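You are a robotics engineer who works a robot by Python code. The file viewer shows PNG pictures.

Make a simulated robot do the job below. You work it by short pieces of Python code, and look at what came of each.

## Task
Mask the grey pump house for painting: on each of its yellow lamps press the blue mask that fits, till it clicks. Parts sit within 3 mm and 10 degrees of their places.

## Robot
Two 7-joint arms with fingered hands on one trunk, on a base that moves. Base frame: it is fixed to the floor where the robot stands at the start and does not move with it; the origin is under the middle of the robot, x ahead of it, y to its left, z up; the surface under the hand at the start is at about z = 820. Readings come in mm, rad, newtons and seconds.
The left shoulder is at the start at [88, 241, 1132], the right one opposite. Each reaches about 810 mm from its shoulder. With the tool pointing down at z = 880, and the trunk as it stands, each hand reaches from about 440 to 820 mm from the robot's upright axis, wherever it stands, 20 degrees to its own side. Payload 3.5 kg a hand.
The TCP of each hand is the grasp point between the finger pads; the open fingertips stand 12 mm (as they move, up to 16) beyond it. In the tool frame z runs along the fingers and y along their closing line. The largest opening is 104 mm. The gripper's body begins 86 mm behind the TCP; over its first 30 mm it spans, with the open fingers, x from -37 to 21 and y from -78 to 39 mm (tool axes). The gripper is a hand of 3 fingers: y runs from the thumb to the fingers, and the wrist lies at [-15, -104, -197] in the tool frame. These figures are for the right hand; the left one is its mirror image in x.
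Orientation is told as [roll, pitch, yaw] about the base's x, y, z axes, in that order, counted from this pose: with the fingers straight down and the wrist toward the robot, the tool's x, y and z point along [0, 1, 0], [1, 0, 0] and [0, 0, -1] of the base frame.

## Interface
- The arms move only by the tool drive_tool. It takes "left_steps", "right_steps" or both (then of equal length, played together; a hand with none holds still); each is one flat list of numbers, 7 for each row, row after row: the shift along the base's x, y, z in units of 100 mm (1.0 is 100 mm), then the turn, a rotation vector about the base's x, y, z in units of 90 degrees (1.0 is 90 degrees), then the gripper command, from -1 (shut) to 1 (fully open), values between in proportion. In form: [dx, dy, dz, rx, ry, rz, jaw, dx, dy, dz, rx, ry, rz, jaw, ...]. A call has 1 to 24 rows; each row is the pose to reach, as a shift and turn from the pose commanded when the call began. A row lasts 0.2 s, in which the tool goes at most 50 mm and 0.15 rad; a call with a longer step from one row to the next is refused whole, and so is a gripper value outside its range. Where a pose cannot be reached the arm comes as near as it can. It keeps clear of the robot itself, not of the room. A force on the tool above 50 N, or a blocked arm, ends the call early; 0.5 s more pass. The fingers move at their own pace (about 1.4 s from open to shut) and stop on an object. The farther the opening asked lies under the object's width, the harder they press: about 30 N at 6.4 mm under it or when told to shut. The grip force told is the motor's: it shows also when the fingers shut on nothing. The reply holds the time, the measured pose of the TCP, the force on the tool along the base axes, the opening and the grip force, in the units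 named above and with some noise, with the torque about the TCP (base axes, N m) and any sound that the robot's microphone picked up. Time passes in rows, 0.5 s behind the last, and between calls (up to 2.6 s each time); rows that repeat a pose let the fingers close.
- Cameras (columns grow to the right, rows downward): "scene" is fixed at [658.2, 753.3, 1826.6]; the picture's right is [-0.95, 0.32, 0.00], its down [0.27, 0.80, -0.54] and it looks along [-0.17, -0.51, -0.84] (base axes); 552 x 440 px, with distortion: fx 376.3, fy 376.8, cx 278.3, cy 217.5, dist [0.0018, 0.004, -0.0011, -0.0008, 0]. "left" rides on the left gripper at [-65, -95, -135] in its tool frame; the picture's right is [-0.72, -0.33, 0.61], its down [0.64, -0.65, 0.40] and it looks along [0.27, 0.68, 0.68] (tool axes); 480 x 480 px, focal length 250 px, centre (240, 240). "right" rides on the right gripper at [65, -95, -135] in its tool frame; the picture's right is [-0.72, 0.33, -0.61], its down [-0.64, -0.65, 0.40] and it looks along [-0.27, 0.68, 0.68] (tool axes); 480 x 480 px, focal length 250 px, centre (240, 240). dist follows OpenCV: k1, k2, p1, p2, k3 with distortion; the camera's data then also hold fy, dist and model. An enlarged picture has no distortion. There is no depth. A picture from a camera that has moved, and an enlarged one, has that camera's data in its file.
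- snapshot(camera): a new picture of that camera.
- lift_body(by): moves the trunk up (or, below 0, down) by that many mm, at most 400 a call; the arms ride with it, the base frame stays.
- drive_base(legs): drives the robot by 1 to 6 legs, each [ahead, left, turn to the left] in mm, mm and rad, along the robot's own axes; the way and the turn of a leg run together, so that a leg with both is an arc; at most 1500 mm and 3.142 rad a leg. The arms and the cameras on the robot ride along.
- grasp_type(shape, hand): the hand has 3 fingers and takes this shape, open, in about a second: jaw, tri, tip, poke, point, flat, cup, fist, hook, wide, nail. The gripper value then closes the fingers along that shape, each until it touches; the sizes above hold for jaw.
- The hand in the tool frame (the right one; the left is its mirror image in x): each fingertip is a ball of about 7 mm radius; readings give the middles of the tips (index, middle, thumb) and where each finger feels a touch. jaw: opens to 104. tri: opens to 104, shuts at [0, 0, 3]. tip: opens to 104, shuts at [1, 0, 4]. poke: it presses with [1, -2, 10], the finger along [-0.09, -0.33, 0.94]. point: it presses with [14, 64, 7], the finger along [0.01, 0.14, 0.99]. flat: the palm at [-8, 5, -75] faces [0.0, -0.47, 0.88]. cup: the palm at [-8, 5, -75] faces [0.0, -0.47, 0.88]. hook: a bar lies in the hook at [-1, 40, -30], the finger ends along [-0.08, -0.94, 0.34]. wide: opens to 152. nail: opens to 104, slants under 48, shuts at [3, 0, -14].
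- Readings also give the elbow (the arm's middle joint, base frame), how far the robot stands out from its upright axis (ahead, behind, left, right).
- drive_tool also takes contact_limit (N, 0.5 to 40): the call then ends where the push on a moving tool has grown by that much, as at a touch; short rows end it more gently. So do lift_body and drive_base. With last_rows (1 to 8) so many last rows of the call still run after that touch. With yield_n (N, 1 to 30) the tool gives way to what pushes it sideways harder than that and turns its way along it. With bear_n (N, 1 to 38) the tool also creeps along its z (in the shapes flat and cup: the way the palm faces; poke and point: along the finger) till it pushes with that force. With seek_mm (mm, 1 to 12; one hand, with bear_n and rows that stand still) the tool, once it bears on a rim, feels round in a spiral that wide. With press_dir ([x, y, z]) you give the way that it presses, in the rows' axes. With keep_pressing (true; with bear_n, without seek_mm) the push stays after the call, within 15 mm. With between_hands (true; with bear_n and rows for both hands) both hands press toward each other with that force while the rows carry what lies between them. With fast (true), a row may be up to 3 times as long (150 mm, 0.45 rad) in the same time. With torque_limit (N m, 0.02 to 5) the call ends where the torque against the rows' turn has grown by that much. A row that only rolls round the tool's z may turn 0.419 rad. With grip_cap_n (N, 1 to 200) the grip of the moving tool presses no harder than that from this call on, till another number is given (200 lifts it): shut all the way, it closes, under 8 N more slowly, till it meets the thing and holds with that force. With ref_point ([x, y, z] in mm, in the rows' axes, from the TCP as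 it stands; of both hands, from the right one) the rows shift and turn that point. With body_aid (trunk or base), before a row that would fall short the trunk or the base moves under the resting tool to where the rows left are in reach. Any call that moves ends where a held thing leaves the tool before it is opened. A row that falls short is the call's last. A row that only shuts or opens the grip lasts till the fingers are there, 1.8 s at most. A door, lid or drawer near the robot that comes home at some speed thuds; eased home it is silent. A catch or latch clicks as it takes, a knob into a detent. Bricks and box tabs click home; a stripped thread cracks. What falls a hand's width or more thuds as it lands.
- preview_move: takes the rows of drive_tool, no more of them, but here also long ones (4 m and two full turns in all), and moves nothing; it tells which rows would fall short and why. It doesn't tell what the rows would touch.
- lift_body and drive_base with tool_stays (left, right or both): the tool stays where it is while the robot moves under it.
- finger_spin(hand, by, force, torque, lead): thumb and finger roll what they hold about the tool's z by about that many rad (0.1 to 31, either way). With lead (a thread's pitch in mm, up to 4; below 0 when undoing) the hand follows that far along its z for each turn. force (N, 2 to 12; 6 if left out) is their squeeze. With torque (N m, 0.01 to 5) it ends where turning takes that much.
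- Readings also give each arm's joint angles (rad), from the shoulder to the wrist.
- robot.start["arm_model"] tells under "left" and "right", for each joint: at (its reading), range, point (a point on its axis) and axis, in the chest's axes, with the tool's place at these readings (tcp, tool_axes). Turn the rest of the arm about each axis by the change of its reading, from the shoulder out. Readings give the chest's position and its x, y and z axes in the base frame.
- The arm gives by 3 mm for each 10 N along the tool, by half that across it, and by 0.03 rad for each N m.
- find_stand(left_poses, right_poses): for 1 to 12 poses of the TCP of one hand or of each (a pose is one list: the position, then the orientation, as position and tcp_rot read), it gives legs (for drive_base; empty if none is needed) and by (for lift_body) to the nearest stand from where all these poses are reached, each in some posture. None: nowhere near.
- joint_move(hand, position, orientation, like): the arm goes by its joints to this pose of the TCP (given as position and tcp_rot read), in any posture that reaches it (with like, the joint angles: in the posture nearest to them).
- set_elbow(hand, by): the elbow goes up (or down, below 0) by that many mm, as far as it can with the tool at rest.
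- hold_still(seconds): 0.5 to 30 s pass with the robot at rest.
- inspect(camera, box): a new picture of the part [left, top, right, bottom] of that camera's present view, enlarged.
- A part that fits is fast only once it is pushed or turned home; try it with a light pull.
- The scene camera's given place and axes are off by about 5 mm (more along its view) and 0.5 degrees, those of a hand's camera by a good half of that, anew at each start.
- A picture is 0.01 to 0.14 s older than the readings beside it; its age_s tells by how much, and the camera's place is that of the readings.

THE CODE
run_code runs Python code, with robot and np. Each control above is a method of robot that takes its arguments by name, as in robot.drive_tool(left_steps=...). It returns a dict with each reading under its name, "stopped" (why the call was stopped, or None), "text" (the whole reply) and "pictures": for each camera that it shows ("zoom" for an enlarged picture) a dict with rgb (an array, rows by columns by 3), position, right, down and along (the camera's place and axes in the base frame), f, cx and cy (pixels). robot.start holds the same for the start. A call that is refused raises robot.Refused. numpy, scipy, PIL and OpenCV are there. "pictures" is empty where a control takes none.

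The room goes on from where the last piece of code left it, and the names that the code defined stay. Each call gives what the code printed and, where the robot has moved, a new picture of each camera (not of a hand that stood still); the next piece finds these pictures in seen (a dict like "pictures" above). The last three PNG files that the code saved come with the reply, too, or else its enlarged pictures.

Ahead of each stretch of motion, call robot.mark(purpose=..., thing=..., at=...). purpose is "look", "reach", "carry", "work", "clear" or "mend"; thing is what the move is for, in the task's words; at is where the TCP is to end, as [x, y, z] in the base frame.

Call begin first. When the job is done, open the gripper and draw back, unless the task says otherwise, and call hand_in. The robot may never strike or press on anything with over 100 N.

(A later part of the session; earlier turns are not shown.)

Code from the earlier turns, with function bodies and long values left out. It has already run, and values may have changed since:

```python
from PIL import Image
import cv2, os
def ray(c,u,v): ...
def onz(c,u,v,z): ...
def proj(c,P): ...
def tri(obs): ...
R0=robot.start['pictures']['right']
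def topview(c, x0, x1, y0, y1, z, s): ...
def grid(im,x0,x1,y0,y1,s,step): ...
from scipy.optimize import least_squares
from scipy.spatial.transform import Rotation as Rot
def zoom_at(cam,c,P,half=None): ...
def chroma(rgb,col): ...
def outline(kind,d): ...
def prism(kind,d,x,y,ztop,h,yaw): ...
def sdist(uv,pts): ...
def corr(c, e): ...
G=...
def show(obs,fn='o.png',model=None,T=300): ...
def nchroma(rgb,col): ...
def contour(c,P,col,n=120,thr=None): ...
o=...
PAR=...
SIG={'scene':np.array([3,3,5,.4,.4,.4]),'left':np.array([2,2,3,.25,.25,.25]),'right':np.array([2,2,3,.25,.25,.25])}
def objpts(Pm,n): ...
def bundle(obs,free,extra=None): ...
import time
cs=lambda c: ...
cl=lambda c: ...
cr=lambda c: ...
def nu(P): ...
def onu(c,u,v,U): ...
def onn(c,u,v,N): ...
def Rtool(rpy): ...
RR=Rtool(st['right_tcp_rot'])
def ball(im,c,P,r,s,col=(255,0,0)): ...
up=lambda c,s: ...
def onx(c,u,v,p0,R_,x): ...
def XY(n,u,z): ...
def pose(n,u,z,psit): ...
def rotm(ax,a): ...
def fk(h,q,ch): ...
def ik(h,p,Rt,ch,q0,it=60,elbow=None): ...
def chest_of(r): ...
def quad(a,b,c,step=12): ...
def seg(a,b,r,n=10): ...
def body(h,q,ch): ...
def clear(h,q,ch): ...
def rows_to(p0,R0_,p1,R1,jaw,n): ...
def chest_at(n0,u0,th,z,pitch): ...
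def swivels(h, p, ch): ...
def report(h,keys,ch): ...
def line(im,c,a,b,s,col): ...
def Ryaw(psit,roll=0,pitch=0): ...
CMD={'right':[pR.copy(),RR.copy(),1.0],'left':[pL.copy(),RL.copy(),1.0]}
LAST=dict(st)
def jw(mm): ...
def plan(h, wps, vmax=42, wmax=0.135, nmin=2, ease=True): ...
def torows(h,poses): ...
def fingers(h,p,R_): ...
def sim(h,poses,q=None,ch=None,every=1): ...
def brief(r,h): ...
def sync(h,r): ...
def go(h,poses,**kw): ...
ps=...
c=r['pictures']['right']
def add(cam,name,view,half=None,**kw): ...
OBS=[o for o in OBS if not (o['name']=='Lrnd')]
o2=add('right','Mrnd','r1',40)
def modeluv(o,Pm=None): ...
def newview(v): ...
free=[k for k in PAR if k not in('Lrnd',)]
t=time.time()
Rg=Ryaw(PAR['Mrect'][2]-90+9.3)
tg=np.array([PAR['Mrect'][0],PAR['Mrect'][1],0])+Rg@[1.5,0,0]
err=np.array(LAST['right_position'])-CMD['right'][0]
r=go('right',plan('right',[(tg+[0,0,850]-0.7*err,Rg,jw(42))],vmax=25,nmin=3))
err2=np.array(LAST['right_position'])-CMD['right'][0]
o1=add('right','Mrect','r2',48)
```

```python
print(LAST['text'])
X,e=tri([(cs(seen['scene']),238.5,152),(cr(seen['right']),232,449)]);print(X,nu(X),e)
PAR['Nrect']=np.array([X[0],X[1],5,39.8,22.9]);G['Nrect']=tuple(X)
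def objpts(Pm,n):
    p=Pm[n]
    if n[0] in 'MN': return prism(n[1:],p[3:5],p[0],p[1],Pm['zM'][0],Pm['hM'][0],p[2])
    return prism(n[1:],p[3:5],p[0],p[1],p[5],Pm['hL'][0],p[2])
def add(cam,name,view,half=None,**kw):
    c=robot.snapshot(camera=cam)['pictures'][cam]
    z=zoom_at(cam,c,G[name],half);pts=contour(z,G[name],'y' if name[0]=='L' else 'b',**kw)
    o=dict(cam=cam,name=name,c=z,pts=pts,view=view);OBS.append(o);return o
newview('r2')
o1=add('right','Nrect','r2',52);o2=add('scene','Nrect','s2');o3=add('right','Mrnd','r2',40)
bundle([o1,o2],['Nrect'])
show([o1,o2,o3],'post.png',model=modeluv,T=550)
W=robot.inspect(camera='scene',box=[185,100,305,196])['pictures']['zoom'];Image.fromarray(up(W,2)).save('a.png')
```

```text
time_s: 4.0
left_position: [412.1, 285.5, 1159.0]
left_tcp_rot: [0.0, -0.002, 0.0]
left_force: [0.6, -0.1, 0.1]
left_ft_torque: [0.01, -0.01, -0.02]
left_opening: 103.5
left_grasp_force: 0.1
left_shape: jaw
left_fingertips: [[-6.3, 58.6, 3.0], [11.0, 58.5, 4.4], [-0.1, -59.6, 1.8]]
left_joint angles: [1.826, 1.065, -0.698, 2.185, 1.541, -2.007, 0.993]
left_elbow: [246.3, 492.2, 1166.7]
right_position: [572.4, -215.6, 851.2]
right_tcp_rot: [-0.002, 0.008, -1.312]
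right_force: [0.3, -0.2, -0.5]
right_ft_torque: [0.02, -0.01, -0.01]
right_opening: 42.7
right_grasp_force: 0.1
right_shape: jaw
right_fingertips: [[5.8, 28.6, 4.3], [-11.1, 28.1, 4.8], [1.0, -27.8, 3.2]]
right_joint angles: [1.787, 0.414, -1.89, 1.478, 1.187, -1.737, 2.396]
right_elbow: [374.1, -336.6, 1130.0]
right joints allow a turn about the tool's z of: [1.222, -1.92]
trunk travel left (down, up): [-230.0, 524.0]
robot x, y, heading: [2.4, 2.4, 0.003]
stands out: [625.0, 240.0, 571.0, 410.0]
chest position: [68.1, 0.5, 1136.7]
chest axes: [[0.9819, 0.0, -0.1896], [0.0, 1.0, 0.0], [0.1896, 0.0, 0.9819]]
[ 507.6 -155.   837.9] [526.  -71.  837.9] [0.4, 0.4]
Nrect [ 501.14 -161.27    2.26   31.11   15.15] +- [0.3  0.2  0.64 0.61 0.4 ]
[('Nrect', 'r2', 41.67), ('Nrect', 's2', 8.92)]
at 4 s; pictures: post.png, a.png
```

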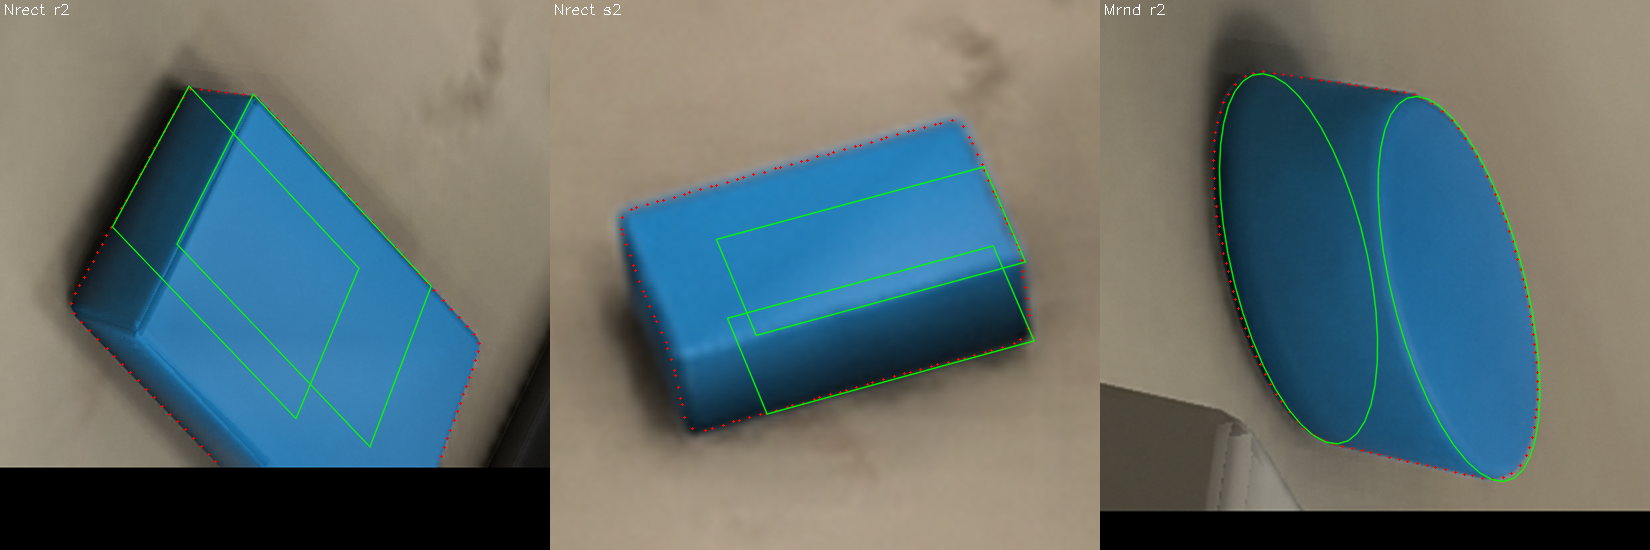

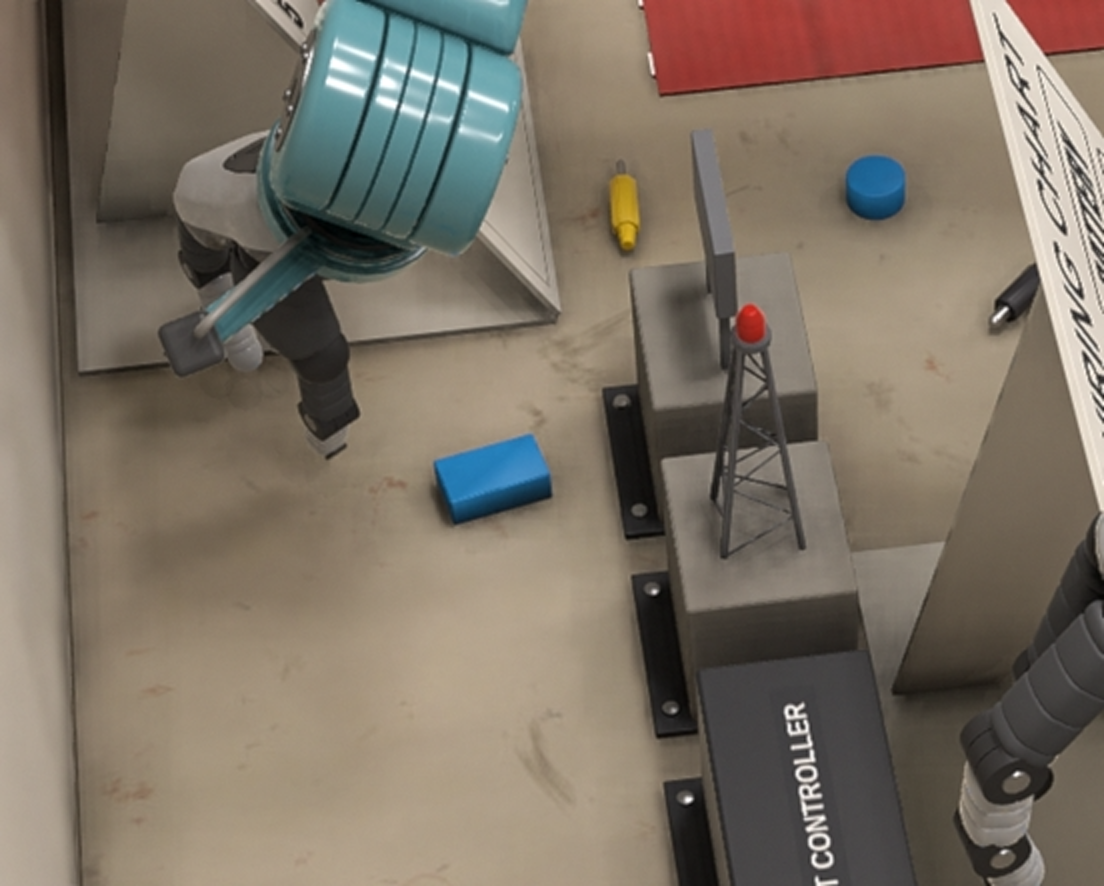

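```python
def init_fit(name,obs,idx=(0,1,2)):
    idx=list(idx)
    def f(x):
        Pm=dict(PAR);p=PAR[name].copy();p[idx]=x;Pm[name]=p
        return np.concatenate([sdist(modeluv(o,Pm),o['pts']) for o in obs])
    s=least_squares(f,PAR[name][idx]);s=least_squares(f,s.x,loss='cauchy',f_scale=1.5);PAR[name][idx]=s.x
    with np.printoptions(precision=2): print(name,PAR[name],nu(PAR[name][:2]),np.median(abs(s.fun)))
PAR['Nrect']=np.array([505,-165,5,39.8,22.9]);init_fit('Nrect',[o1,o2])
bundle(OBS,[k for k in PAR if k!='Lrnd'])
show([o1,o2,o3],'post.png',model=modeluv,T=500)
N=PAR['Nrect'];print(nu(N[:2]),N[2]+9.3)
Rg=Ryaw(N[2]-90+9.3);tg=np.array([N[0],N[1],0])+Rg@[1.5,0,0]
ps=plan('right',[((tg+CMD['right'][0]*[1,1,0])/2+[0,0,862],Rg,jw(42)),(tg+[0,0,856],Rg,jw(42))],vmax=30)
sim('right',ps+[(tg+[0,0,832],Rg,0)])
print(robot.preview_move(right_steps=torows('right',ps+[(tg+[0,0,832],Rg,jw(42))]))['text'])
```

```text
Nrect [ 496.6  -157.48    2.18   39.8    22.9 ] [515.52 -75.16   0.  ] 5.6128795654236825
scene [ 1.06 -1.08 -0.99  0.22 -0.27 -0.38] +- [2.44 2.22 3.69 0.11 0.11 0.16]
left [-1.3   0.09  4.31 -0.03 -0.22  0.05] +- [1.63 1.56 1.63 0.17 0.16 0.13]
right [ 1.11 -0.64  2.58  0.04  0.06  0.13] +- [1.46 1.15 1.6  0.18 0.16 0.15]
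hM [12.85] +- [0.16]
hL [8.31] +- [0.52]
zM [833.32] +- [2.28]
Mobl [678.26 196.08 -42.72  43.87  23.62] +- [1.25 1.23 1.   0.46 0.37]
Mtri [628.25  50.95  -6.08  12.16  17.92] +- [1.03 1.03 0.64 0.12 0.17]
Mrect [ 571.08 -215.45   14.8    39.73   22.84] +- [0.96 0.84 0.37 0.25 0.19]
Mrnd [ 315.34 -271.59   -6.68   24.3    -0.  ] +- [ 1.59  1.28  7.55  0.17 99.  ]
Mhex [600.14 391.75   4.61  37.52  -0.  ] +- [ 1.5   1.71  1.31  0.32 99.  ]
Lrect [488.4  583.37  -9.25  33.18  15.71 891.08] +- [1.82 2.35 0.77 0.36 0.39 2.07]
Lobl [420.32 590.56  81.34  36.91  16.97 837.9 ] +- [1.92 2.49 0.89 0.54 0.29 2.25]
Ltri [405.47 492.48 170.97   8.67  14.68 854.24] +- [1.75 2.11 0.89 0.15 0.28 2.22]
v_l0 [-0.08  0.01  0.12 -0.   -0.02  0.  ] +- [0.49 0.49 0.5  0.08 0.08 0.08]
v_r0 [-0.04 -0.02 -0.02  0.01 -0.01  0.01] +- [0.48 0.49 0.49 0.08 0.08 0.07]
v_r1 [ 0.01 -0.01  0.05  0.01 -0.   -0.  ] +- [0.44 0.44 0.45 0.07 0.07 0.07]
Nrect [ 496.47 -157.69    2.06   40.2    23.04] +- [1.26 0.93 0.43 0.36 0.22]
v_r2 [ 0.09 -0.01  0.04 -0.01  0.02  0.01] +- [0.44 0.45 0.46 0.07 0.07 0.07]
[('Mobl', 's0', 0.36), ('Mtri', 's0', 0.24), ('Mrect', 's0', 1.0), ('Mrnd', 's0', 0.43), ('Mhex', 's0', 1.1), ('Lrect', 's0', 0.26), ('Lobl', 's0', 0.76), ('Ltri', 's0', 1.54), ('Mobl', 'l0', 0.24), ('Mtri', 'l0', 0.3), ('Mhex', 'l0', 0.34), ('Lrect', 'l0', 0.28), ('Lobl', 'l0', 0.92), ('Ltri', 'l0', 0.55), ('Mrect', 'r0', 0.44), ('Mtri', 'r0', 0.99), ('Mrect', 'r1', 0.83), ('Mrnd', 'r1', 0.39), ('Nrect', 'r2', 0.58), ('Nrect', 's2', 11.27), ('Mrnd', 'r2', 0.51)]
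[515.4 -75.4   0. ] 11.35748113518647
0 [ 590.7 -114.2  855.5] True [(69, 'boxes'), (22, 'card')] (25, 'card') elb [ 425.6 -263.4 1130.9] [ 1.8  0.4 -1.9  1.5  1.2 -1.8  2.5]
1 [ 569.6 -103.   861.2] True [(60, 'boxes'), (27, 'card')] (22, 'card') elb [ 426.7 -253.7 1129.3] [ 1.8  0.4 -1.8  1.5  1.3 -1.9  2.6]
2 [544.3 -89.6 861.4] True [(34, 'boxes'), (44, 'card')] (17, 'card') elb [ 427.1 -248.9 1127.1] [ 1.8  0.3 -1.8  1.6  1.3 -1.9  2.7]
3 [525.5 -79.6 858.5] True [(14, 'boxes'), (24, 'boxes')] (28, 'card') elb [ 427.4 -244.3 1123.8] [ 1.8  0.3 -1.8  1.6  1.3 -1.9  2.8]
4 [516.9 -75.1 856. ] True [(5, 'boxes'), (15, 'boxes')] (34, 'card') elb [ 427.5 -241.7 1121.6] [ 1.7  0.3 -1.8  1.6  1.4 -1.9  2.8]
5 [516.9 -75.1 832. ] True [(1, 'boxes'), (12, 'boxes')] (32, 'card') elb [ 427.  -238.4 1108.6] [ 1.7  0.3 -1.8  1.6  1.3 -1.9  2.8]
every row is in reach
right fingertips at the last pose, as now bent (base frame): [[505.0, -186.0, 828.0], [488.0, -187.0, 828.0], [497.0, -130.0, 829.0]]
at 4 s; pictures: scene, post.png
```

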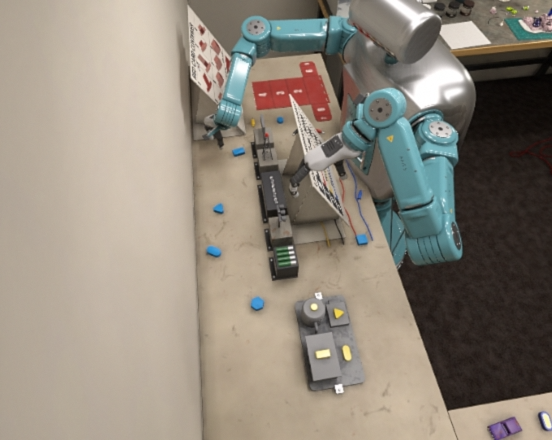

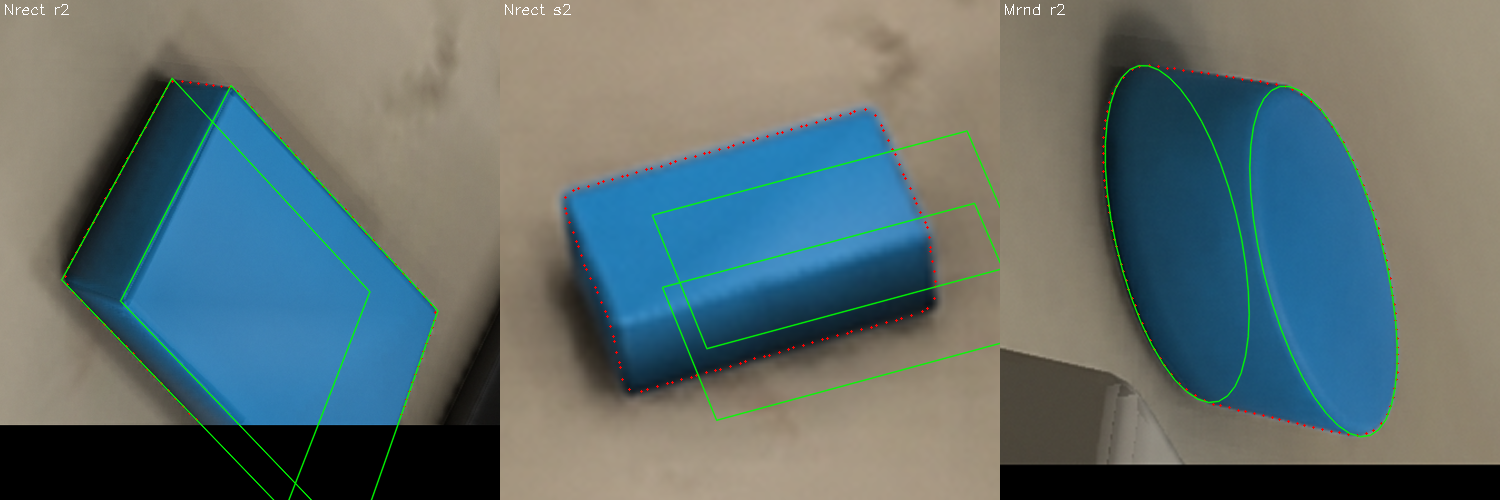

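```python
OBS=[o for o in OBS if o['name']!='Nrect']
print(o1['c']['age_s'],o2['c']['age_s'])
r=robot.hold_still(seconds=0.5);LAST.update(r);brief(r,'right')
newview('r3')
G['Nrect']=(496,-157,827)
o2=add('scene','Nrect','s3');init_fit('Nrect',[o2]);G['Nrect']=(*PAR['Nrect'][:2],827)
show([o2],'post.png',model=modeluv,T=500)
```

```text
0.056 0.111
t 4.7 stopped None | pos [572.4, -215.4, 851.5] nu [ 599.69 -120.07  851.5 ] rpy [  0.     0.29 -75.17] F [0.7, -0.2, 0.7] T [0.0, 0.05, -0.01] open 42.7 grip 0.1
  tips [[5.8, 28.6, 4.3], [-11.1, 28.1, 4.8], [1.0, -27.8, 3.2]] elbow [ 423.58 -271.72 1130.  ] q [1.787, 0.414, -1.89, 1.478, 1.187, -1.737, 2.396] [(61, 'card'), (23, 'card')]
   {'left_mean force': [0.08, 0.13, -0.12], 'right_mean force': [0.25, -0.38, 0.08]}
Nrect [ 495.68 -157.91    1.3    40.2    23.04] [514.68 -75.74   0.  ] 0.37240365026879374
at 5 s; pictures: scene, post.png
```

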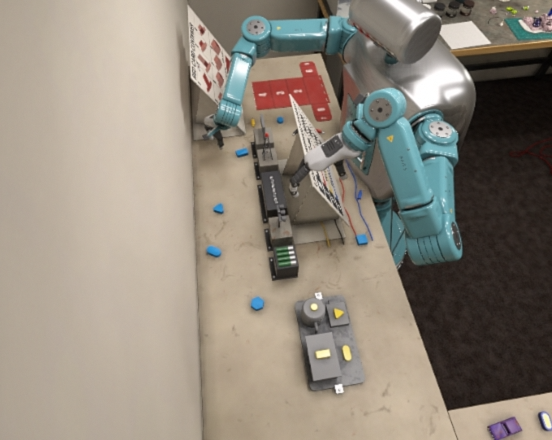

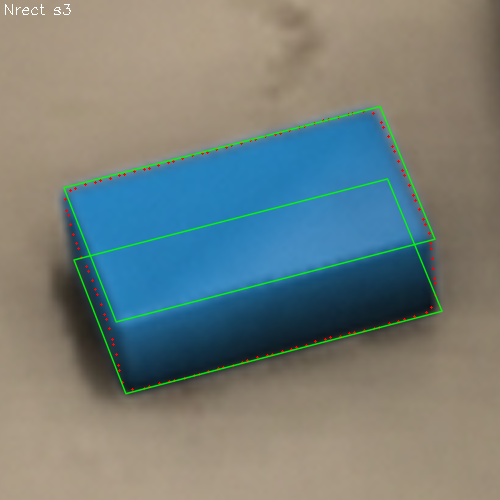

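```python
o1=add('right','Nrect','r2',52);init_fit('Nrect',[o1,o2])
N=PAR['Nrect']
Rg=Ryaw(N[2]-90+9.3,roll=-9);tg=np.array([N[0],N[1],0])+(Rg@[1.0,0,0])*[1,1,0]
ps=plan('right',[((tg+CMD['right'][0]*[1,1,0])/2+[0,0,861],Ryaw(-72,-5),jw(42)),(tg+[0,0,853],Rg,jw(42))],vmax=30)
sim('right',ps+[(tg+[0,0,832],Rg,0)])
print(robot.preview_move(right_steps=torows('right',ps+[(tg+[0,0,832],Rg,jw(42))]))['text'])
```

```text
Nrect [ 496.24 -157.27    1.99   40.2    23.04] [515.14 -75.01   0.  ] 0.5207398973725503
0 [ 587.2 -112.4  856.3] True [(68, 'boxes'), (24, 'card')] (26, 'card') elb [ 425.8 -262.8 1132.5] [ 1.8  0.4 -1.9  1.5  1.2 -1.8  2.4]
1 [ 564.2 -100.3  860.8] True [(58, 'boxes'), (32, 'card')] (26, 'card') elb [ 427.1 -251.  1131.7] [ 1.8  0.3 -1.9  1.5  1.3 -1.9  2.5]
2 [541.  -88.  859.7] True [(43, 'boxes'), (46, 'card')] (21, 'card') elb [ 427.9 -239.6 1127. ] [ 1.8  0.3 -1.8  1.5  1.4 -1.9  2.6]
3 [523.9 -78.9 855.8] True [(31, 'boxes'), (41, 'boxes')] (28, 'card') elb [ 428.1 -231.4 1121.3] [ 1.7  0.3 -1.8  1.5  1.4 -2.   2.6]
4 [516.1 -74.8 853. ] True [(26, 'boxes'), (36, 'boxes')] (34, 'card') elb [ 428.  -227.7 1118.2] [ 1.7  0.3 -1.8  1.5  1.4 -2.   2.7]
5 [516.1 -74.8 832. ] True [(25, 'boxes'), (35, 'boxes')] (32, 'card') elb [ 427.3 -224.7 1106.8] [ 1.7  0.3 -1.8  1.4  1.4 -1.9  2.7]
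every row is in reach
right fingertips at the last pose, as now bent (base frame): [[503.0, -186.0, 827.0], [487.0, -186.0, 830.0], [496.0, -130.0, 829.0]]
at 5 s; pictures: scene, 119_zoom.png
```

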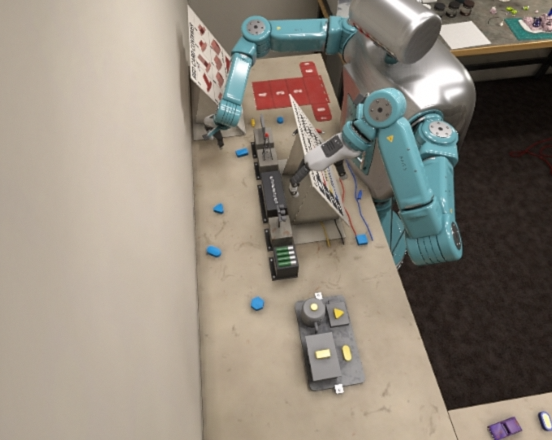

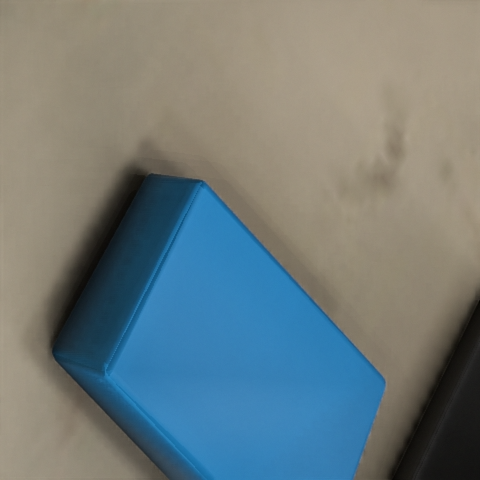

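```python
robot.mark(purpose='reach',thing='blue rectangular mask',at=[float(tg[0]),float(tg[1]),832])
err=np.array([-.8,-.5,0])
ps=plan('right',[((tg+CMD['right'][0]*[1,1,0])/2+[0,0,861],Ryaw(-72,-5),jw(42)),(tg+[0,0,853]-err,Rg,jw(42))],vmax=30)
r=go('right',ps)
newview('r4')
o1=add('right','Nrect','r4',48)
show([o1],'pre.png',model=modeluv,T=600)
Image.fromarray(up(o1['c'],1.5)).save('a.png')
```

```text
t 6.1 stopped None | pos [497.5, -157.5, 852.2] nu [516.41 -75.03 852.2 ] rpy [ -8.88   0.11 -88.06] F [0.6, 0.5, 0.3] T [-0.01, 0.0, 0.02] open 42.7 grip 0.1
  tips [[5.8, 28.6, 4.3], [-11.1, 28.1, 4.8], [1.0, -27.8, 3.2]] elbow [ 427.59 -215.13 1150.3 ] q [1.864, 0.227, -1.995, 1.473, 1.587, -1.831, 2.688] [(26, 'boxes'), (36, 'boxes')]
   {"right joints allow a turn about the tool's z of": [0.873, -2.269]}
at 6 s; pictures: scene, right, pre.png, a.png
```

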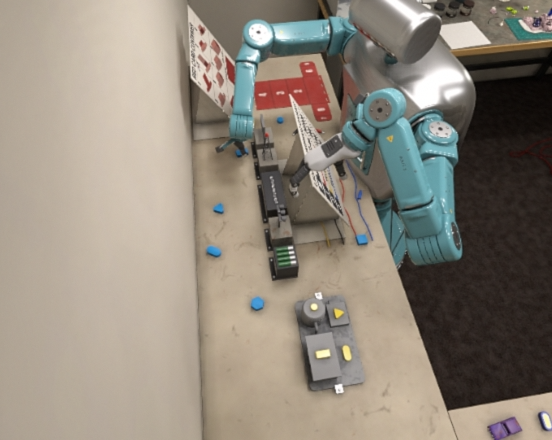

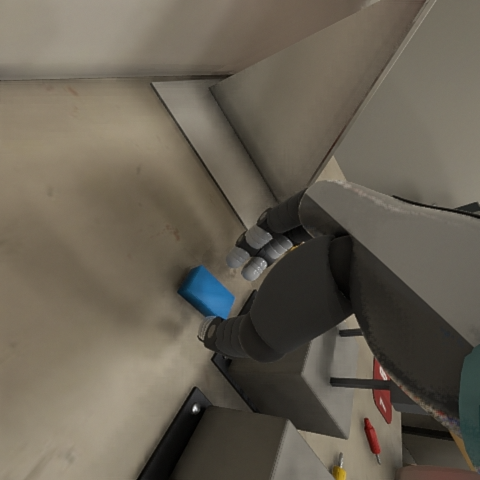

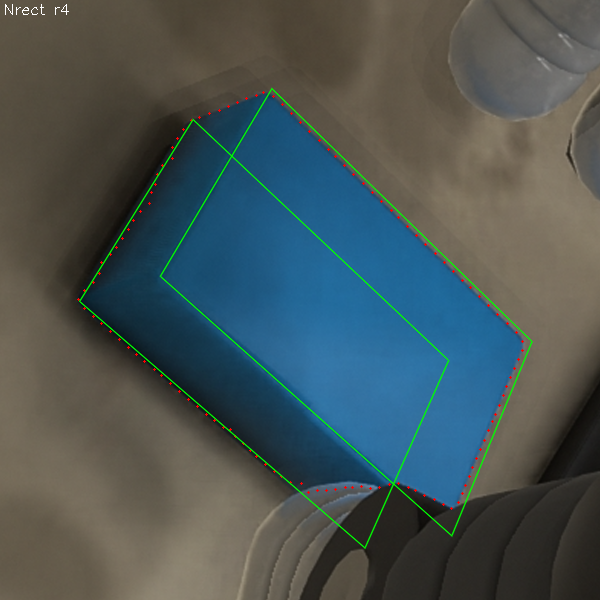

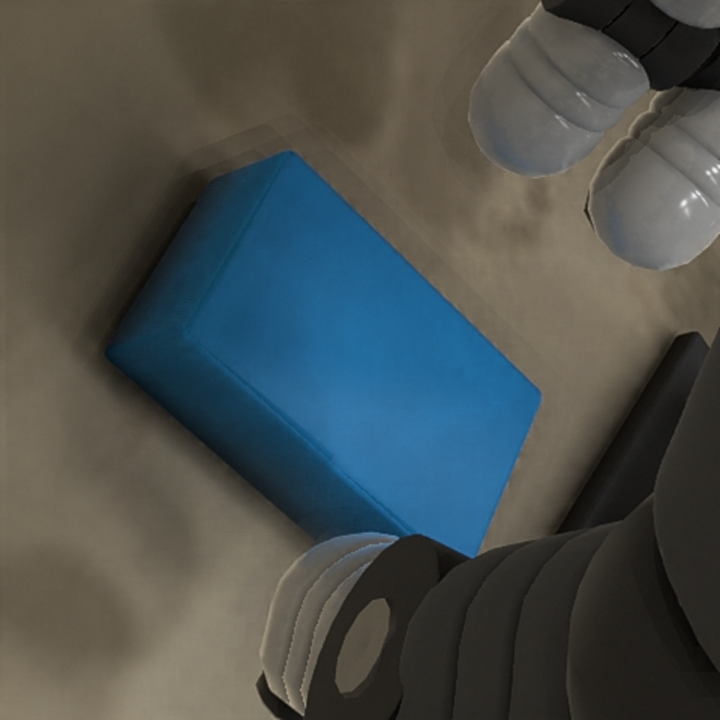

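```python
p=CMD['right'][0].copy();p[2]=833.3
r=go('right',plan('right',[(p,Rg,jw(42))],vmax=8,nmin=3),contact_limit=3)
if not r['stopped']:
    r=go('right',[(CMD['right'][0],CMD['right'][1],-1.0)],grip_cap_n=18)
    print(r['text'])
c=robot.inspect(camera='right',box=[185,240,285,340])['pictures']['zoom'];Image.fromarray(up(c,1.8)).save('a.png')
```

```text
t 7.4 stopped None | pos [497.9, -156.5, 832.9] nu [516.65 -73.98 832.9 ] rpy [ -8.88   0.11 -87.95] F [0.1, 0.5, 0.3] T [-0.03, 0.02, 0.04] open 42.7 grip 0.0
  tips [[5.8, 28.6, 4.3], [-11.1, 28.1, 4.8], [1.0, -27.8, 3.2]] elbow [ 426.79 -213.33 1137.4 ] q [1.824, 0.218, -2.009, 1.452, 1.557, -1.805, 2.69] [(24, 'boxes'), (34, 'boxes')]
   {'right_touch': [[10.1, 28.8, 12.1], None, None], "right joints allow a turn about the tool's z of": [0.873, -2.269]}
t 9.3 stopped None | pos [497.9, -156.4, 832.9] nu [516.63 -73.88 832.9 ] rpy [ -8.88   0.11 -87.95] F [-0.3, 0.2, 0.6] T [-0.02, 0.02, 0.01] open 19.6 grip 17.9
  tips [[6.1, 16.5, 4.7], [-11.0, 15.9, 3.6], [0.3, -17.0, 2.0]] elbow [ 426.79 -213.33 1137.4 ] q [1.824, 0.218, -2.009, 1.452, 1.557, -1.805, 2.691] [(24, 'boxes'), (34, 'boxes')]
   {'left_mean force': [0.11, -0.08, -0.15], 'right_mean force': [0.0, -0.13, 0.14], 'right_touch': [[5.6, 11.8, 4.4], [-10.8, 11.1, 2.9], [-0.1, -11.6, 1.6]], "right joints allow a turn about the tool's z of": [0.873, -2.269]}
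time_s: 9.3
left_position: [412.2, 285.5, 1159.0]
left_tcp_rot: [0.0, -0.002, 0.0]
left_force: [-0.3, -0.7, 0.0]
left_mean force: [0.11, -0.08, -0.15]
left_ft_torque: [-0.02, 0.02, -0.01]
left_opening: 103.5
left_grasp_force: 0.1
left_shape: jaw
left_fingertips: [[-6.3, 58.6, 3.0], [11.0, 58.5, 4.4], [-0.1, -59.6, 1.8]]
left_joint angles: [1.826, 1.065, -0.698, 2.185, 1.541, -2.009, 0.993]
left_elbow: [246.3, 492.2, 1166.7]
right_position: [497.9, -156.4, 832.9]
right_tcp_rot: [-0.155, 0.002, -1.535]
right_force: [-0.3, 0.2, 0.6]
right_mean force: [0.0, -0.13, 0.14]
right_ft_torque: [-0.02, 0.02, 0.01]
right_opening: 19.6
right_grasp_force: 17.9
right_shape: jaw
right_fingertips: [[6.1, 16.5, 4.7], [-11.0, 15.9, 3.6], [0.3, -17.0, 2.0]]
right_touch: [[5.6, 11.8, 4.4], [-10.8, 11.1, 2.9], [-0.1, -11.6, 1.6]]
right_joint angles: [1.824, 0.218, -2.009, 1.452, 1.557, -1.805, 2.691]
right_elbow: [386.7, -279.5, 1137.4]
right joints allow a turn about the tool's z of: [0.873, -2.269]
trunk travel left (down, up): [-230.0, 524.0]
robot x, y, heading: [2.4, 2.4, 0.003]
stands out: [599.0, 240.0, 571.0, 352.0]
chest position: [68.2, 0.5, 1136.5]
chest axes: [[0.9818, 0.0, -0.1898], [0.0, 1.0, 0.0], [0.1898, 0.0, 0.9818]]
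at 9 s; pictures: scene, right, a.png
```

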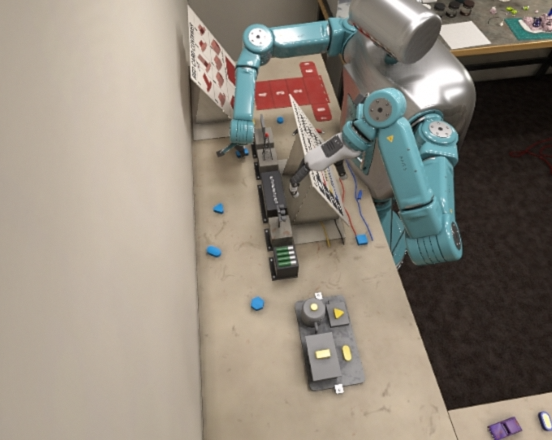

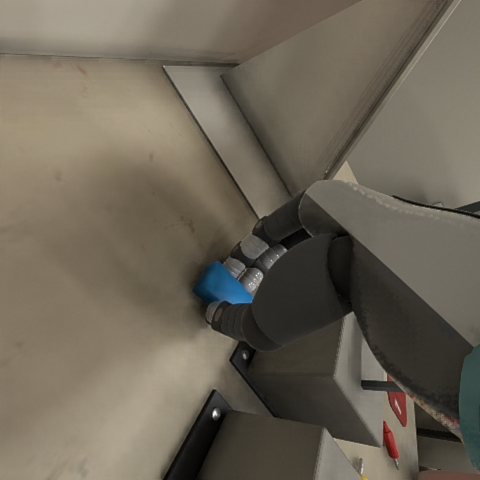

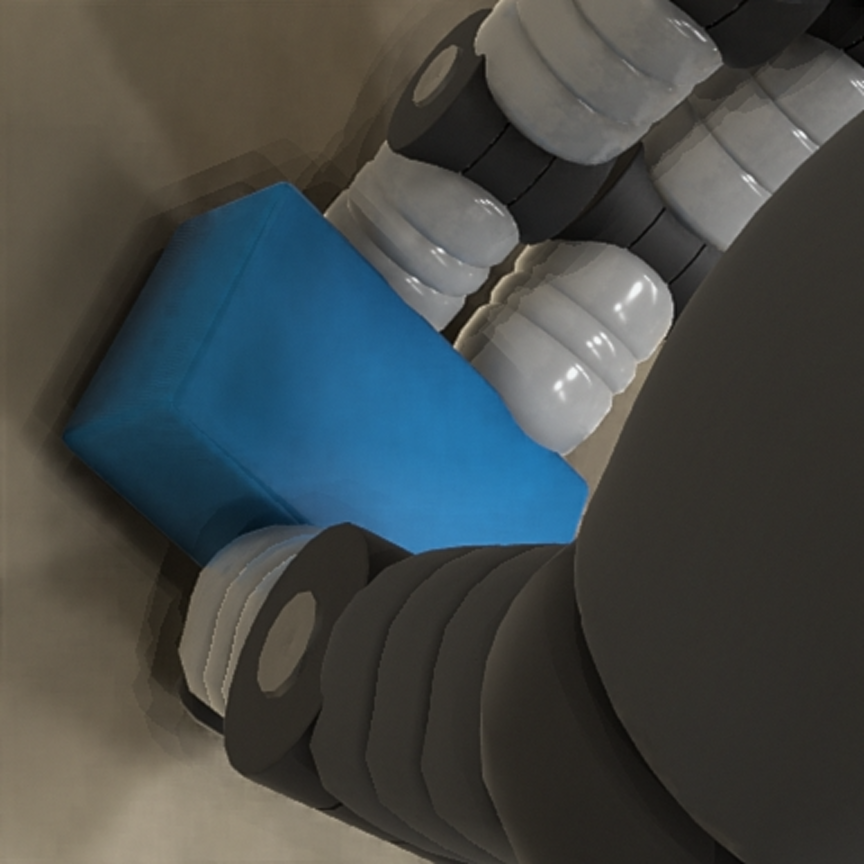

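```python
CAMT={'right':(np.array([65,-95,-135.]),RR.T@np.stack([R0['right'],R0['down'],R0['along']],1)),'left':(np.array([-65,-95,-135.]),None)}
for h,sx in (('right',1),('left',-1)):
    M=np.array([[-0.72,0.328*sx,-0.611*sx],[-0.64*sx,-0.654,0.403],[-0.268*sx,0.682,0.6805]]).T
    U,_,Vt=np.linalg.svd(M);CAMT[h]=(np.array([65*sx,-95,-135.]),U@Vt)
def toolcam(h,c):
    o=dict(c);o['position']=CAMT[h][0];o['right'],o['down'],o['along']=CAMT[h][1].T;return corr(o,PAR[h])
def toolpose(h,c):
    M=np.stack([c['right'],c['down'],c['along']],1);U,_,Vt=np.linalg.svd(M);R_=U@Vt@CAMT[h][1].T
    return np.array(c['position'])-R_@CAMT[h][0],R_
def onhull(pts,tol=1.2):
    return pts[sdist(pts,pts)>-tol]
def held_pts(kind,d,x):
    # x: centre of the mask's rim plane (tool frame) and rotation vector of the mask (tool frame)
    return prism(kind,d,0,0,PAR['hM'][0],PAR['hM'][0],0)@Rot.from_rotvec(x[3:6]).as_matrix().T+x[:3]
def held_from_world(name,p,R_):
    m=PAR[name];Rm=rotm([0,0,1],np.radians(m[2]))
    return np.r_[R_.T@(np.array([m[0],m[1],PAR['zM'][0]-PAR['hM'][0]])-p),Rot.from_matrix(R_.T@Rm).as_rotvec()]
def held_fit(h,kind,d,x0,sig=(2,2,0.5,2,2,4),excl=None,fn='held.png',thr=None):
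    box=[185,240,285,340] if h=='right' else [195,240,295,340]
    c=robot.inspect(camera=h,box=box)['pictures']['zoom'];ct=toolcam(h,c)
    pts=onhull(contour(ct,x0[:3],'b',n=300,thr=thr))
    if excl is not None: pts=pts[~excl(pts)]
    R0_=Rot.from_rotvec(x0[3:6])
    def mk(e): return np.r_[x0[:3]+R0_.apply(e[:3]),(R0_*Rot.from_rotvec(np.radians(e[3:6]))).as_rotvec()]
    def f(e,rob):
        dd=sdist(proj(ct,held_pts(kind,d,mk(e))),pts)
        if rob: dd=np.sign(dd)*np.sqrt(rob*np.log1p(dd**2/rob))
        return np.r_[dd*0.25,e/np.array(sig)]
    e=np.zeros(6)
    for rob in (60,8,1.5): s=least_squares(f,e,args=(rob,));e=s.x
    x=mk(e)
    with np.printoptions(precision=2): print('held change',e,'+-',np.sqrt(np.diag(np.linalg.inv(s.jac.T@s.jac))),'rim centre in tool',x[:3])
    im=up(c,1.8);uv=proj(ct,held_pts(kind,d,x))*1.8+.4;k=len(uv)//2
    for part in (uv[:k],uv[k:]): cv2.polylines(im,[np.round(part*16).astype(np.int32)],True,(0,255,0),1,cv2.LINE_AA,4)
    for q in pts: cv2.circle(im,(int(q[0]*1.8+.9),int(q[1]*1.8+.9)),1,(255,0,0),-1)
    Image.fromarray(im).save(fn);return x
o1['pts']=onhull(o1['pts'])
OBS[-1]=o1
for o in OBS:
    if o['name']=='Nrect' and o['view']=='r2': o['view']='r3'
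SAME=lambda Pm:np.array([(Pm['zM'][0]-Pm['hM'][0]-819.9)/0.6])
bundle(OBS,[k for k in PAR if k!='Lrnd'],extra=SAME)
pt,Rt=toolpose('right',seen['right']);print(pt,LAST['right_position'],np.degrees(Rot.from_matrix(Rt@Rtool(LAST['right_tcp_rot']).T).as_rotvec()))
Drect=PAR['Mrect'][3:5].copy()
x0=held_from_world('Nrect',pt,Rt);print(x0)
Hrect0=held_fit('right','rect',Drect,x0)
ps=plan('right',[(CMD['right'][0]+[0,0,30],CMD['right'][1],-1),(XY(535,-70,930),Ryaw(-60,-9),-1),(XY(530,-70,1030),Ryaw(-5,-9),-1)])
sim('right',ps);print(robot.preview_move(right_steps=torows('right',ps))['text'])
```

```text
scene [ 1.39 -0.81 -1.59  0.2  -0.29 -0.35] +- [2.43 2.16 3.35 0.1  0.11 0.15]
left [-1.35  0.24  4.68 -0.03 -0.23  0.06] +- [1.55 1.45 1.48 0.16 0.16 0.13]
right [ 1.19 -0.27  2.77  0.07  0.03  0.2 ] +- [1.13 0.88 0.98 0.17 0.15 0.14]
hM [12.84] +- [0.15]
hL [8.33] +- [0.52]
zM [832.77] +- [0.59]
Mobl [678.75 196.47 -42.73  43.9   23.64] +- [1.18 1.09 1.   0.45 0.37]
Mtri [628.66  51.28  -6.07  12.17  17.94] +- [0.97 0.95 0.64 0.11 0.17]
Mrect [ 571.12 -215.39   14.73   39.77   22.87] +- [0.91 0.75 0.37 0.22 0.17]
Mrnd [ 315.58 -271.15   -6.85   24.26   -0.  ] +- [ 1.29  1.22  7.49  0.16 99.  ]
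Mhex [600.61 392.29   4.6   37.56  -0.  ] +- [ 1.43  1.38  1.31  0.3  99.  ]
Lrect [488.79 584.09  -9.25  33.21  15.72 890.59] +- [1.74 1.83 0.77 0.35 0.38 0.88]
Lobl [420.67 591.32  81.34  36.94  16.98 837.33] +- [1.81 1.93 0.89 0.53 0.29 1.  ]
Ltri [405.8  493.16 170.97   8.68  14.69 853.63] +- [1.62 1.65 0.89 0.15 0.27 0.97]
v_l0 [-0.08  0.02  0.13 -0.   -0.02  0.01] +- [0.49 0.49 0.49 0.08 0.08 0.08]
v_r0 [-0.05  0.01 -0.02 -0.01 -0.01  0.01] +- [0.48 0.49 0.49 0.08 0.08 0.07]
v_r1 [-0.21 -0.05 -0.07 -0.   -0.01  0.  ] +- [0.4  0.4  0.44 0.07 0.07 0.07]
Nrect [ 496.16 -157.43    1.92   39.97   22.96] +- [0.99 0.86 0.36 0.28 0.18]
v_r2 [ 0.    0.1  -0.01 -0.01 -0.    0.01] +- [0.43 0.44 0.45 0.07 0.07 0.07]
v_r3 [0.08 0.09 0.32 0.01 0.   0.  ] +- [0.37 0.43 0.43 0.07 0.08 0.08]
v_r4 [ 0.24 -0.16 -0.15  0.01  0.02 -0.01] +- [0.38 0.39 0.46 0.08 0.07 0.08]
[('Mobl', 's0', 0.35), ('Mtri', 's0', 0.25), ('Mrect', 's0', 0.89), ('Mrnd', 's0', 0.39), ('Mhex', 's0', 1.1), ('Lrect', 's0', 0.25), ('Lobl', 's0', 0.75), ('Ltri', 's0', 1.55), ('Mobl', 'l0', 0.24), ('Mtri', 'l0', 0.29), ('Mhex', 'l0', 0.34), ('Lrect', 'l0', 0.27), ('Lobl', 'l0', 0.92), ('Ltri', 'l0', 0.55), ('Mrect', 'r0', 0.43), ('Mtri', 'r0', 1.01), ('Mrect', 'r1', 0.84), ('Mrnd', 'r1', 0.38), ('Mrnd', 'r2', 0.47), ('Nrect', 's3', 0.73), ('Nrect', 'r3', 0.65), ('Nrect', 'r4', 0.83)]
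[ 495.2 -157.2  833. ] [497.9, -156.4, 832.9] [-0.1 -0.   0. ]
[ 3.   0.3 12.7 -3.1 -0.   0.2]
held change [-1.07  1.78  0.13 -0.23  0.18  0.28] +- [0.24 0.36 0.38 1.28 0.72 0.54] rim centre in tool [ 1.9  -1.49 12.77]
0 [516.8 -74.2 857.9] True [(28, 'boxes'), (38, 'boxes')] (35, 'card') elb [ 427.7 -216.8 1153.2] [ 1.9  0.2 -2.   1.5  1.6 -1.8  2.7]
1 [523.3 -72.7 894.6] True [(44, 'boxes'), (49, 'boxes')] (39, 'card') elb [ 425.3 -221.2 1176. ] [ 1.9  0.2 -2.   1.5  1.6 -1.9  2.6]
2 [531.6 -70.9 915.1] True [(57, 'boxes'), (59, 'boxes')] (41, 'card') elb [ 422.8 -225.  1190.5] [ 2.   0.3 -2.   1.5  1.6 -1.9  2.5]
3 [535.  -70.  933.3] True [(67, 'boxes'), (68, 'boxes')] (44, 'card') elb [ 419.8 -232.  1203.9] [ 2.   0.3 -1.9  1.6  1.5 -1.9  2.4]
4 [534.9 -69.8 952.2] True [(72, 'lights'), (77, 'boxes')] (49, 'card') elb [ 415.7 -241.7 1217.6] [ 2.1  0.3 -1.9  1.7  1.5 -1.8  2.3]
5 [534.8 -69.6 970.2] True [(74, 'lights'), (88, 'boxes')] (54, 'card') elb [ 410.9 -252.4 1229.8] [ 2.1  0.3 -1.9  1.7  1.5 -1.8  2.2]
6 [534.5 -69.5 986.8] True [(76, 'lights'), (89, 'lights')] (60, 'card') elb [ 405.7 -264.1 1240.2] [ 2.2  0.4 -1.9  1.8  1.4 -1.8  2.1]
7 [ 534.   -69.5 1001.6] True [(78, 'lights'), (88, 'lights')] (66, 'card') elb [ 400.2 -276.7 1248.4] [ 2.2  0.4 -1.9  1.8  1.4 -1.8  1.9]
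8 [ 533.1  -69.6 1014. ] True [(79, 'lights'), (89, 'lights')] (73, 'card') elb [ 394.7 -290.1 1254.1] [ 2.2  0.5 -1.9  1.9  1.4 -1.7  1.8]
9 [ 531.9  -69.7 1023.5] True [(81, 'lights'), (83, 'lights')] (80, 'card') elb [ 389.4 -304.  1257.3] [ 2.3  0.5 -1.8  1.9  1.4 -1.7  1.7]
10 [ 530.7  -69.9 1028.4] True [(82, 'lights'), (76, 'lights')] (85, 'card') elb [ 385.6 -314.8 1257.8] [ 2.3  0.5 -1.8  2.   1.3 -1.6  1.6]
11 [ 530.  -70. 1030.] True [(82, 'lights'), (73, 'lights')] (87, 'card') elb [ 383.8 -319.8 1257.6] [ 2.3  0.6 -1.8  2.   1.3 -1.6  1.6]
every row is in reach
right fingertips at the last pose, as now bent (base frame): [[528.0, -154.0, 1025.0], [524.0, -171.0, 1028.0], [495.0, -152.0, 1028.0]]
at 9 s; pictures: scene, held.png
```

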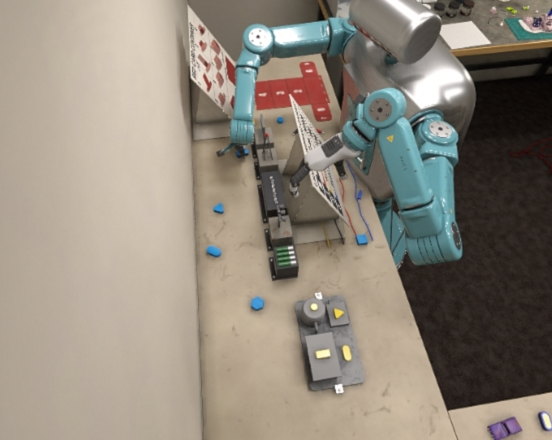

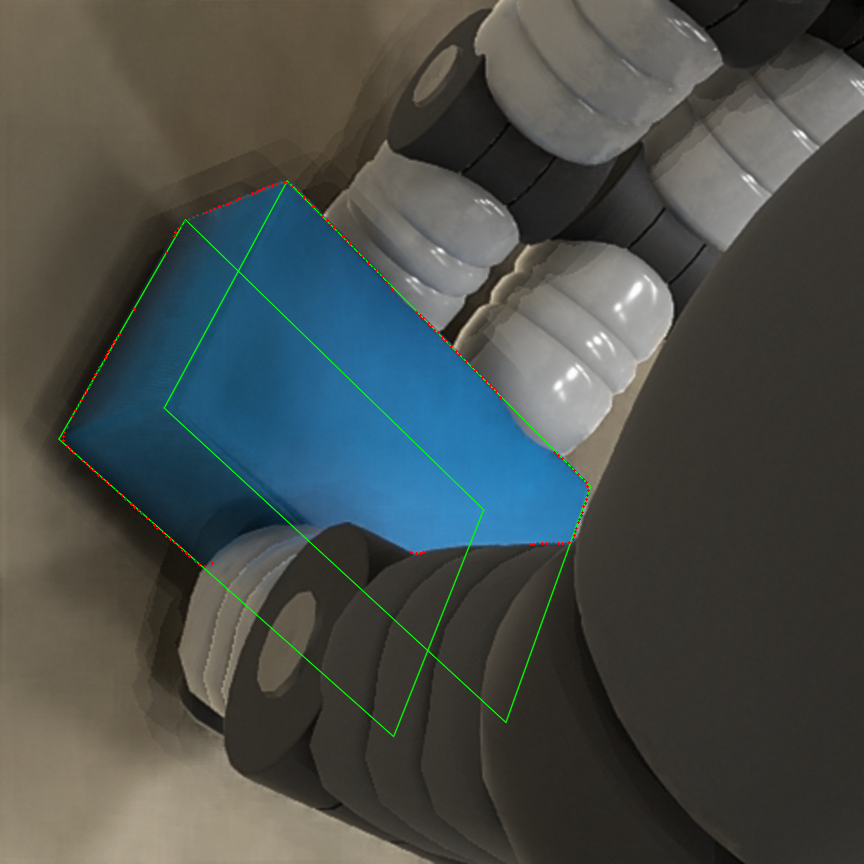

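```python
robot.mark(purpose='carry',thing='blue rectangular mask',at=[489,584,895])
r=go('right',ps)
c=robot.snapshot(camera='right')['pictures']['right'];pt,Rt=toolpose('right',c);print(Rt.T@(pt-np.array(r['right_position'])),pt-CMD['right'][0])
for v,pp in (('r0',(555.2,-194.1,1106.6)),('r1',(561.3,-190.8,888.1)),('r2',(572.4,-215.6,851.2)),('r3',(572.4,-215.4,851.5)),('r4',(497.5,-157.5,852.2))):
    o=[o for o in OBS if o['view']==v][0];pt,Rt=toolpose('right',o['c']);print(v,Rt.T@(pt-np.array(pp)),pt-np.array(pp))
if r['right_opening']>15:
    r=robot.lift_body(by=150);LAST.update(r);print(r['text'])
    for h in CMD: sync(h,r)
Hrect=held_fit('right','rect',Drect,Hrect0,sig=(1,1,1,4,4,3))
```

```text
t 12.2 stopped None | pos [510.2, -155.0, 1029.8] nu [ 528.54  -70.51 1029.8 ] rpy [ -9.     0.17 -14.15] F [0.3, -0.1, 0.1] T [0.01, 0.0, 0.01] open 18.8 grip 17.8
  tips [[5.9, 14.3, 3.8], [-11.0, 15.9, 3.6], [0.3, -17.0, 2.0]] elbow [ 381.21 -319.29 1264.1 ] q [2.304, 0.555, -1.871, 1.998, 1.351, -1.562, 1.59] [(82, 'lights'), (73, 'lights')]
   {'right_touch': [[6.4, 10.7, 3.7], [-10.8, 10.8, 3.8], [0.0, -11.7, 3.4]], "right joints allow a turn about the tool's z of": [2.094, -3.316]}
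[ 0.9 -0.8 -0.7] [-2.1  0.9  0.3]
r0 [-0.7 -0.2 -0.2] [-0.2 -0.7  0.2]
r1 [-1.9  1.2 -0.1] [-1.6 -1.7  0.1]
r2 [-0.6 -0.1  0. ] [-0.6 -0.  -0. ]
r3 [-0.5 -0.   0.1] [-0.5 -0.1 -0.1]
r4 [-1.5 -1.5  0.1] [-1.6  1.4  0.2]
time_s: 14.6
left_position: [412.7, 284.3, 1306.9]
left_tcp_rot: [0.0, 0.0, 0.0]
left_force: [1.0, -0.5, -1.3]
left_ft_torque: [0.02, 0.04, 0.01]
left_opening: 103.5
left_grasp_force: 0.0
left_shape: jaw
left_fingertips: [[-6.3, 58.6, 3.0], [11.0, 58.5, 4.4], [-0.1, -59.6, 1.8]]
left_joint angles: [1.635, 0.969, -0.679, 2.063, 1.393, -2.016, 0.892]
left_elbow: [231.4, 478.8, 1301.6]
right_position: [513.6, -155.6, 1179.0]
right_tcp_rot: [-0.159, -0.004, -0.246]
right_force: [0.7, 1.0, 0.3]
right_ft_torque: [0.03, 0.01, 0.01]
right_opening: 18.8
right_grasp_force: 17.9
right_shape: jaw
right_fingertips: [[5.9, 14.3, 3.8], [-11.0, 15.9, 3.6], [0.3, -17.0, 2.0]]
right_touch: [[5.9, 11.2, 3.6], [-11.6, 10.8, 4.3], [0.3, -12.3, 3.1]]
right_joint angles: [1.676, 0.52, -1.304, 1.827, 0.977, -1.906, 1.306]
right_elbow: [319.9, -364.7, 1301.9]
trunk travel left (down, up): [-380.0, 374.0]
robot x, y, heading: [2.4, 2.4, 0.003]
stands out: [567.0, 240.0, 556.0, 432.0]
chest position: [26.5, -0.6, 1285.0]
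chest axes: [[0.9973, 0.0, -0.0734], [0.0, 1.0, -0.0001], [0.0734, 0.0001, 0.9973]]
held change [ 0.17  0.47 -0.28  0.74 -0.19 -0.44] +- [0.28 0.45 0.49 1.52 0.76 0.56] rim centre in tool [ 2.11 -1.96 13.02]
at 15 s; pictures: scene, right, left, held.png
```

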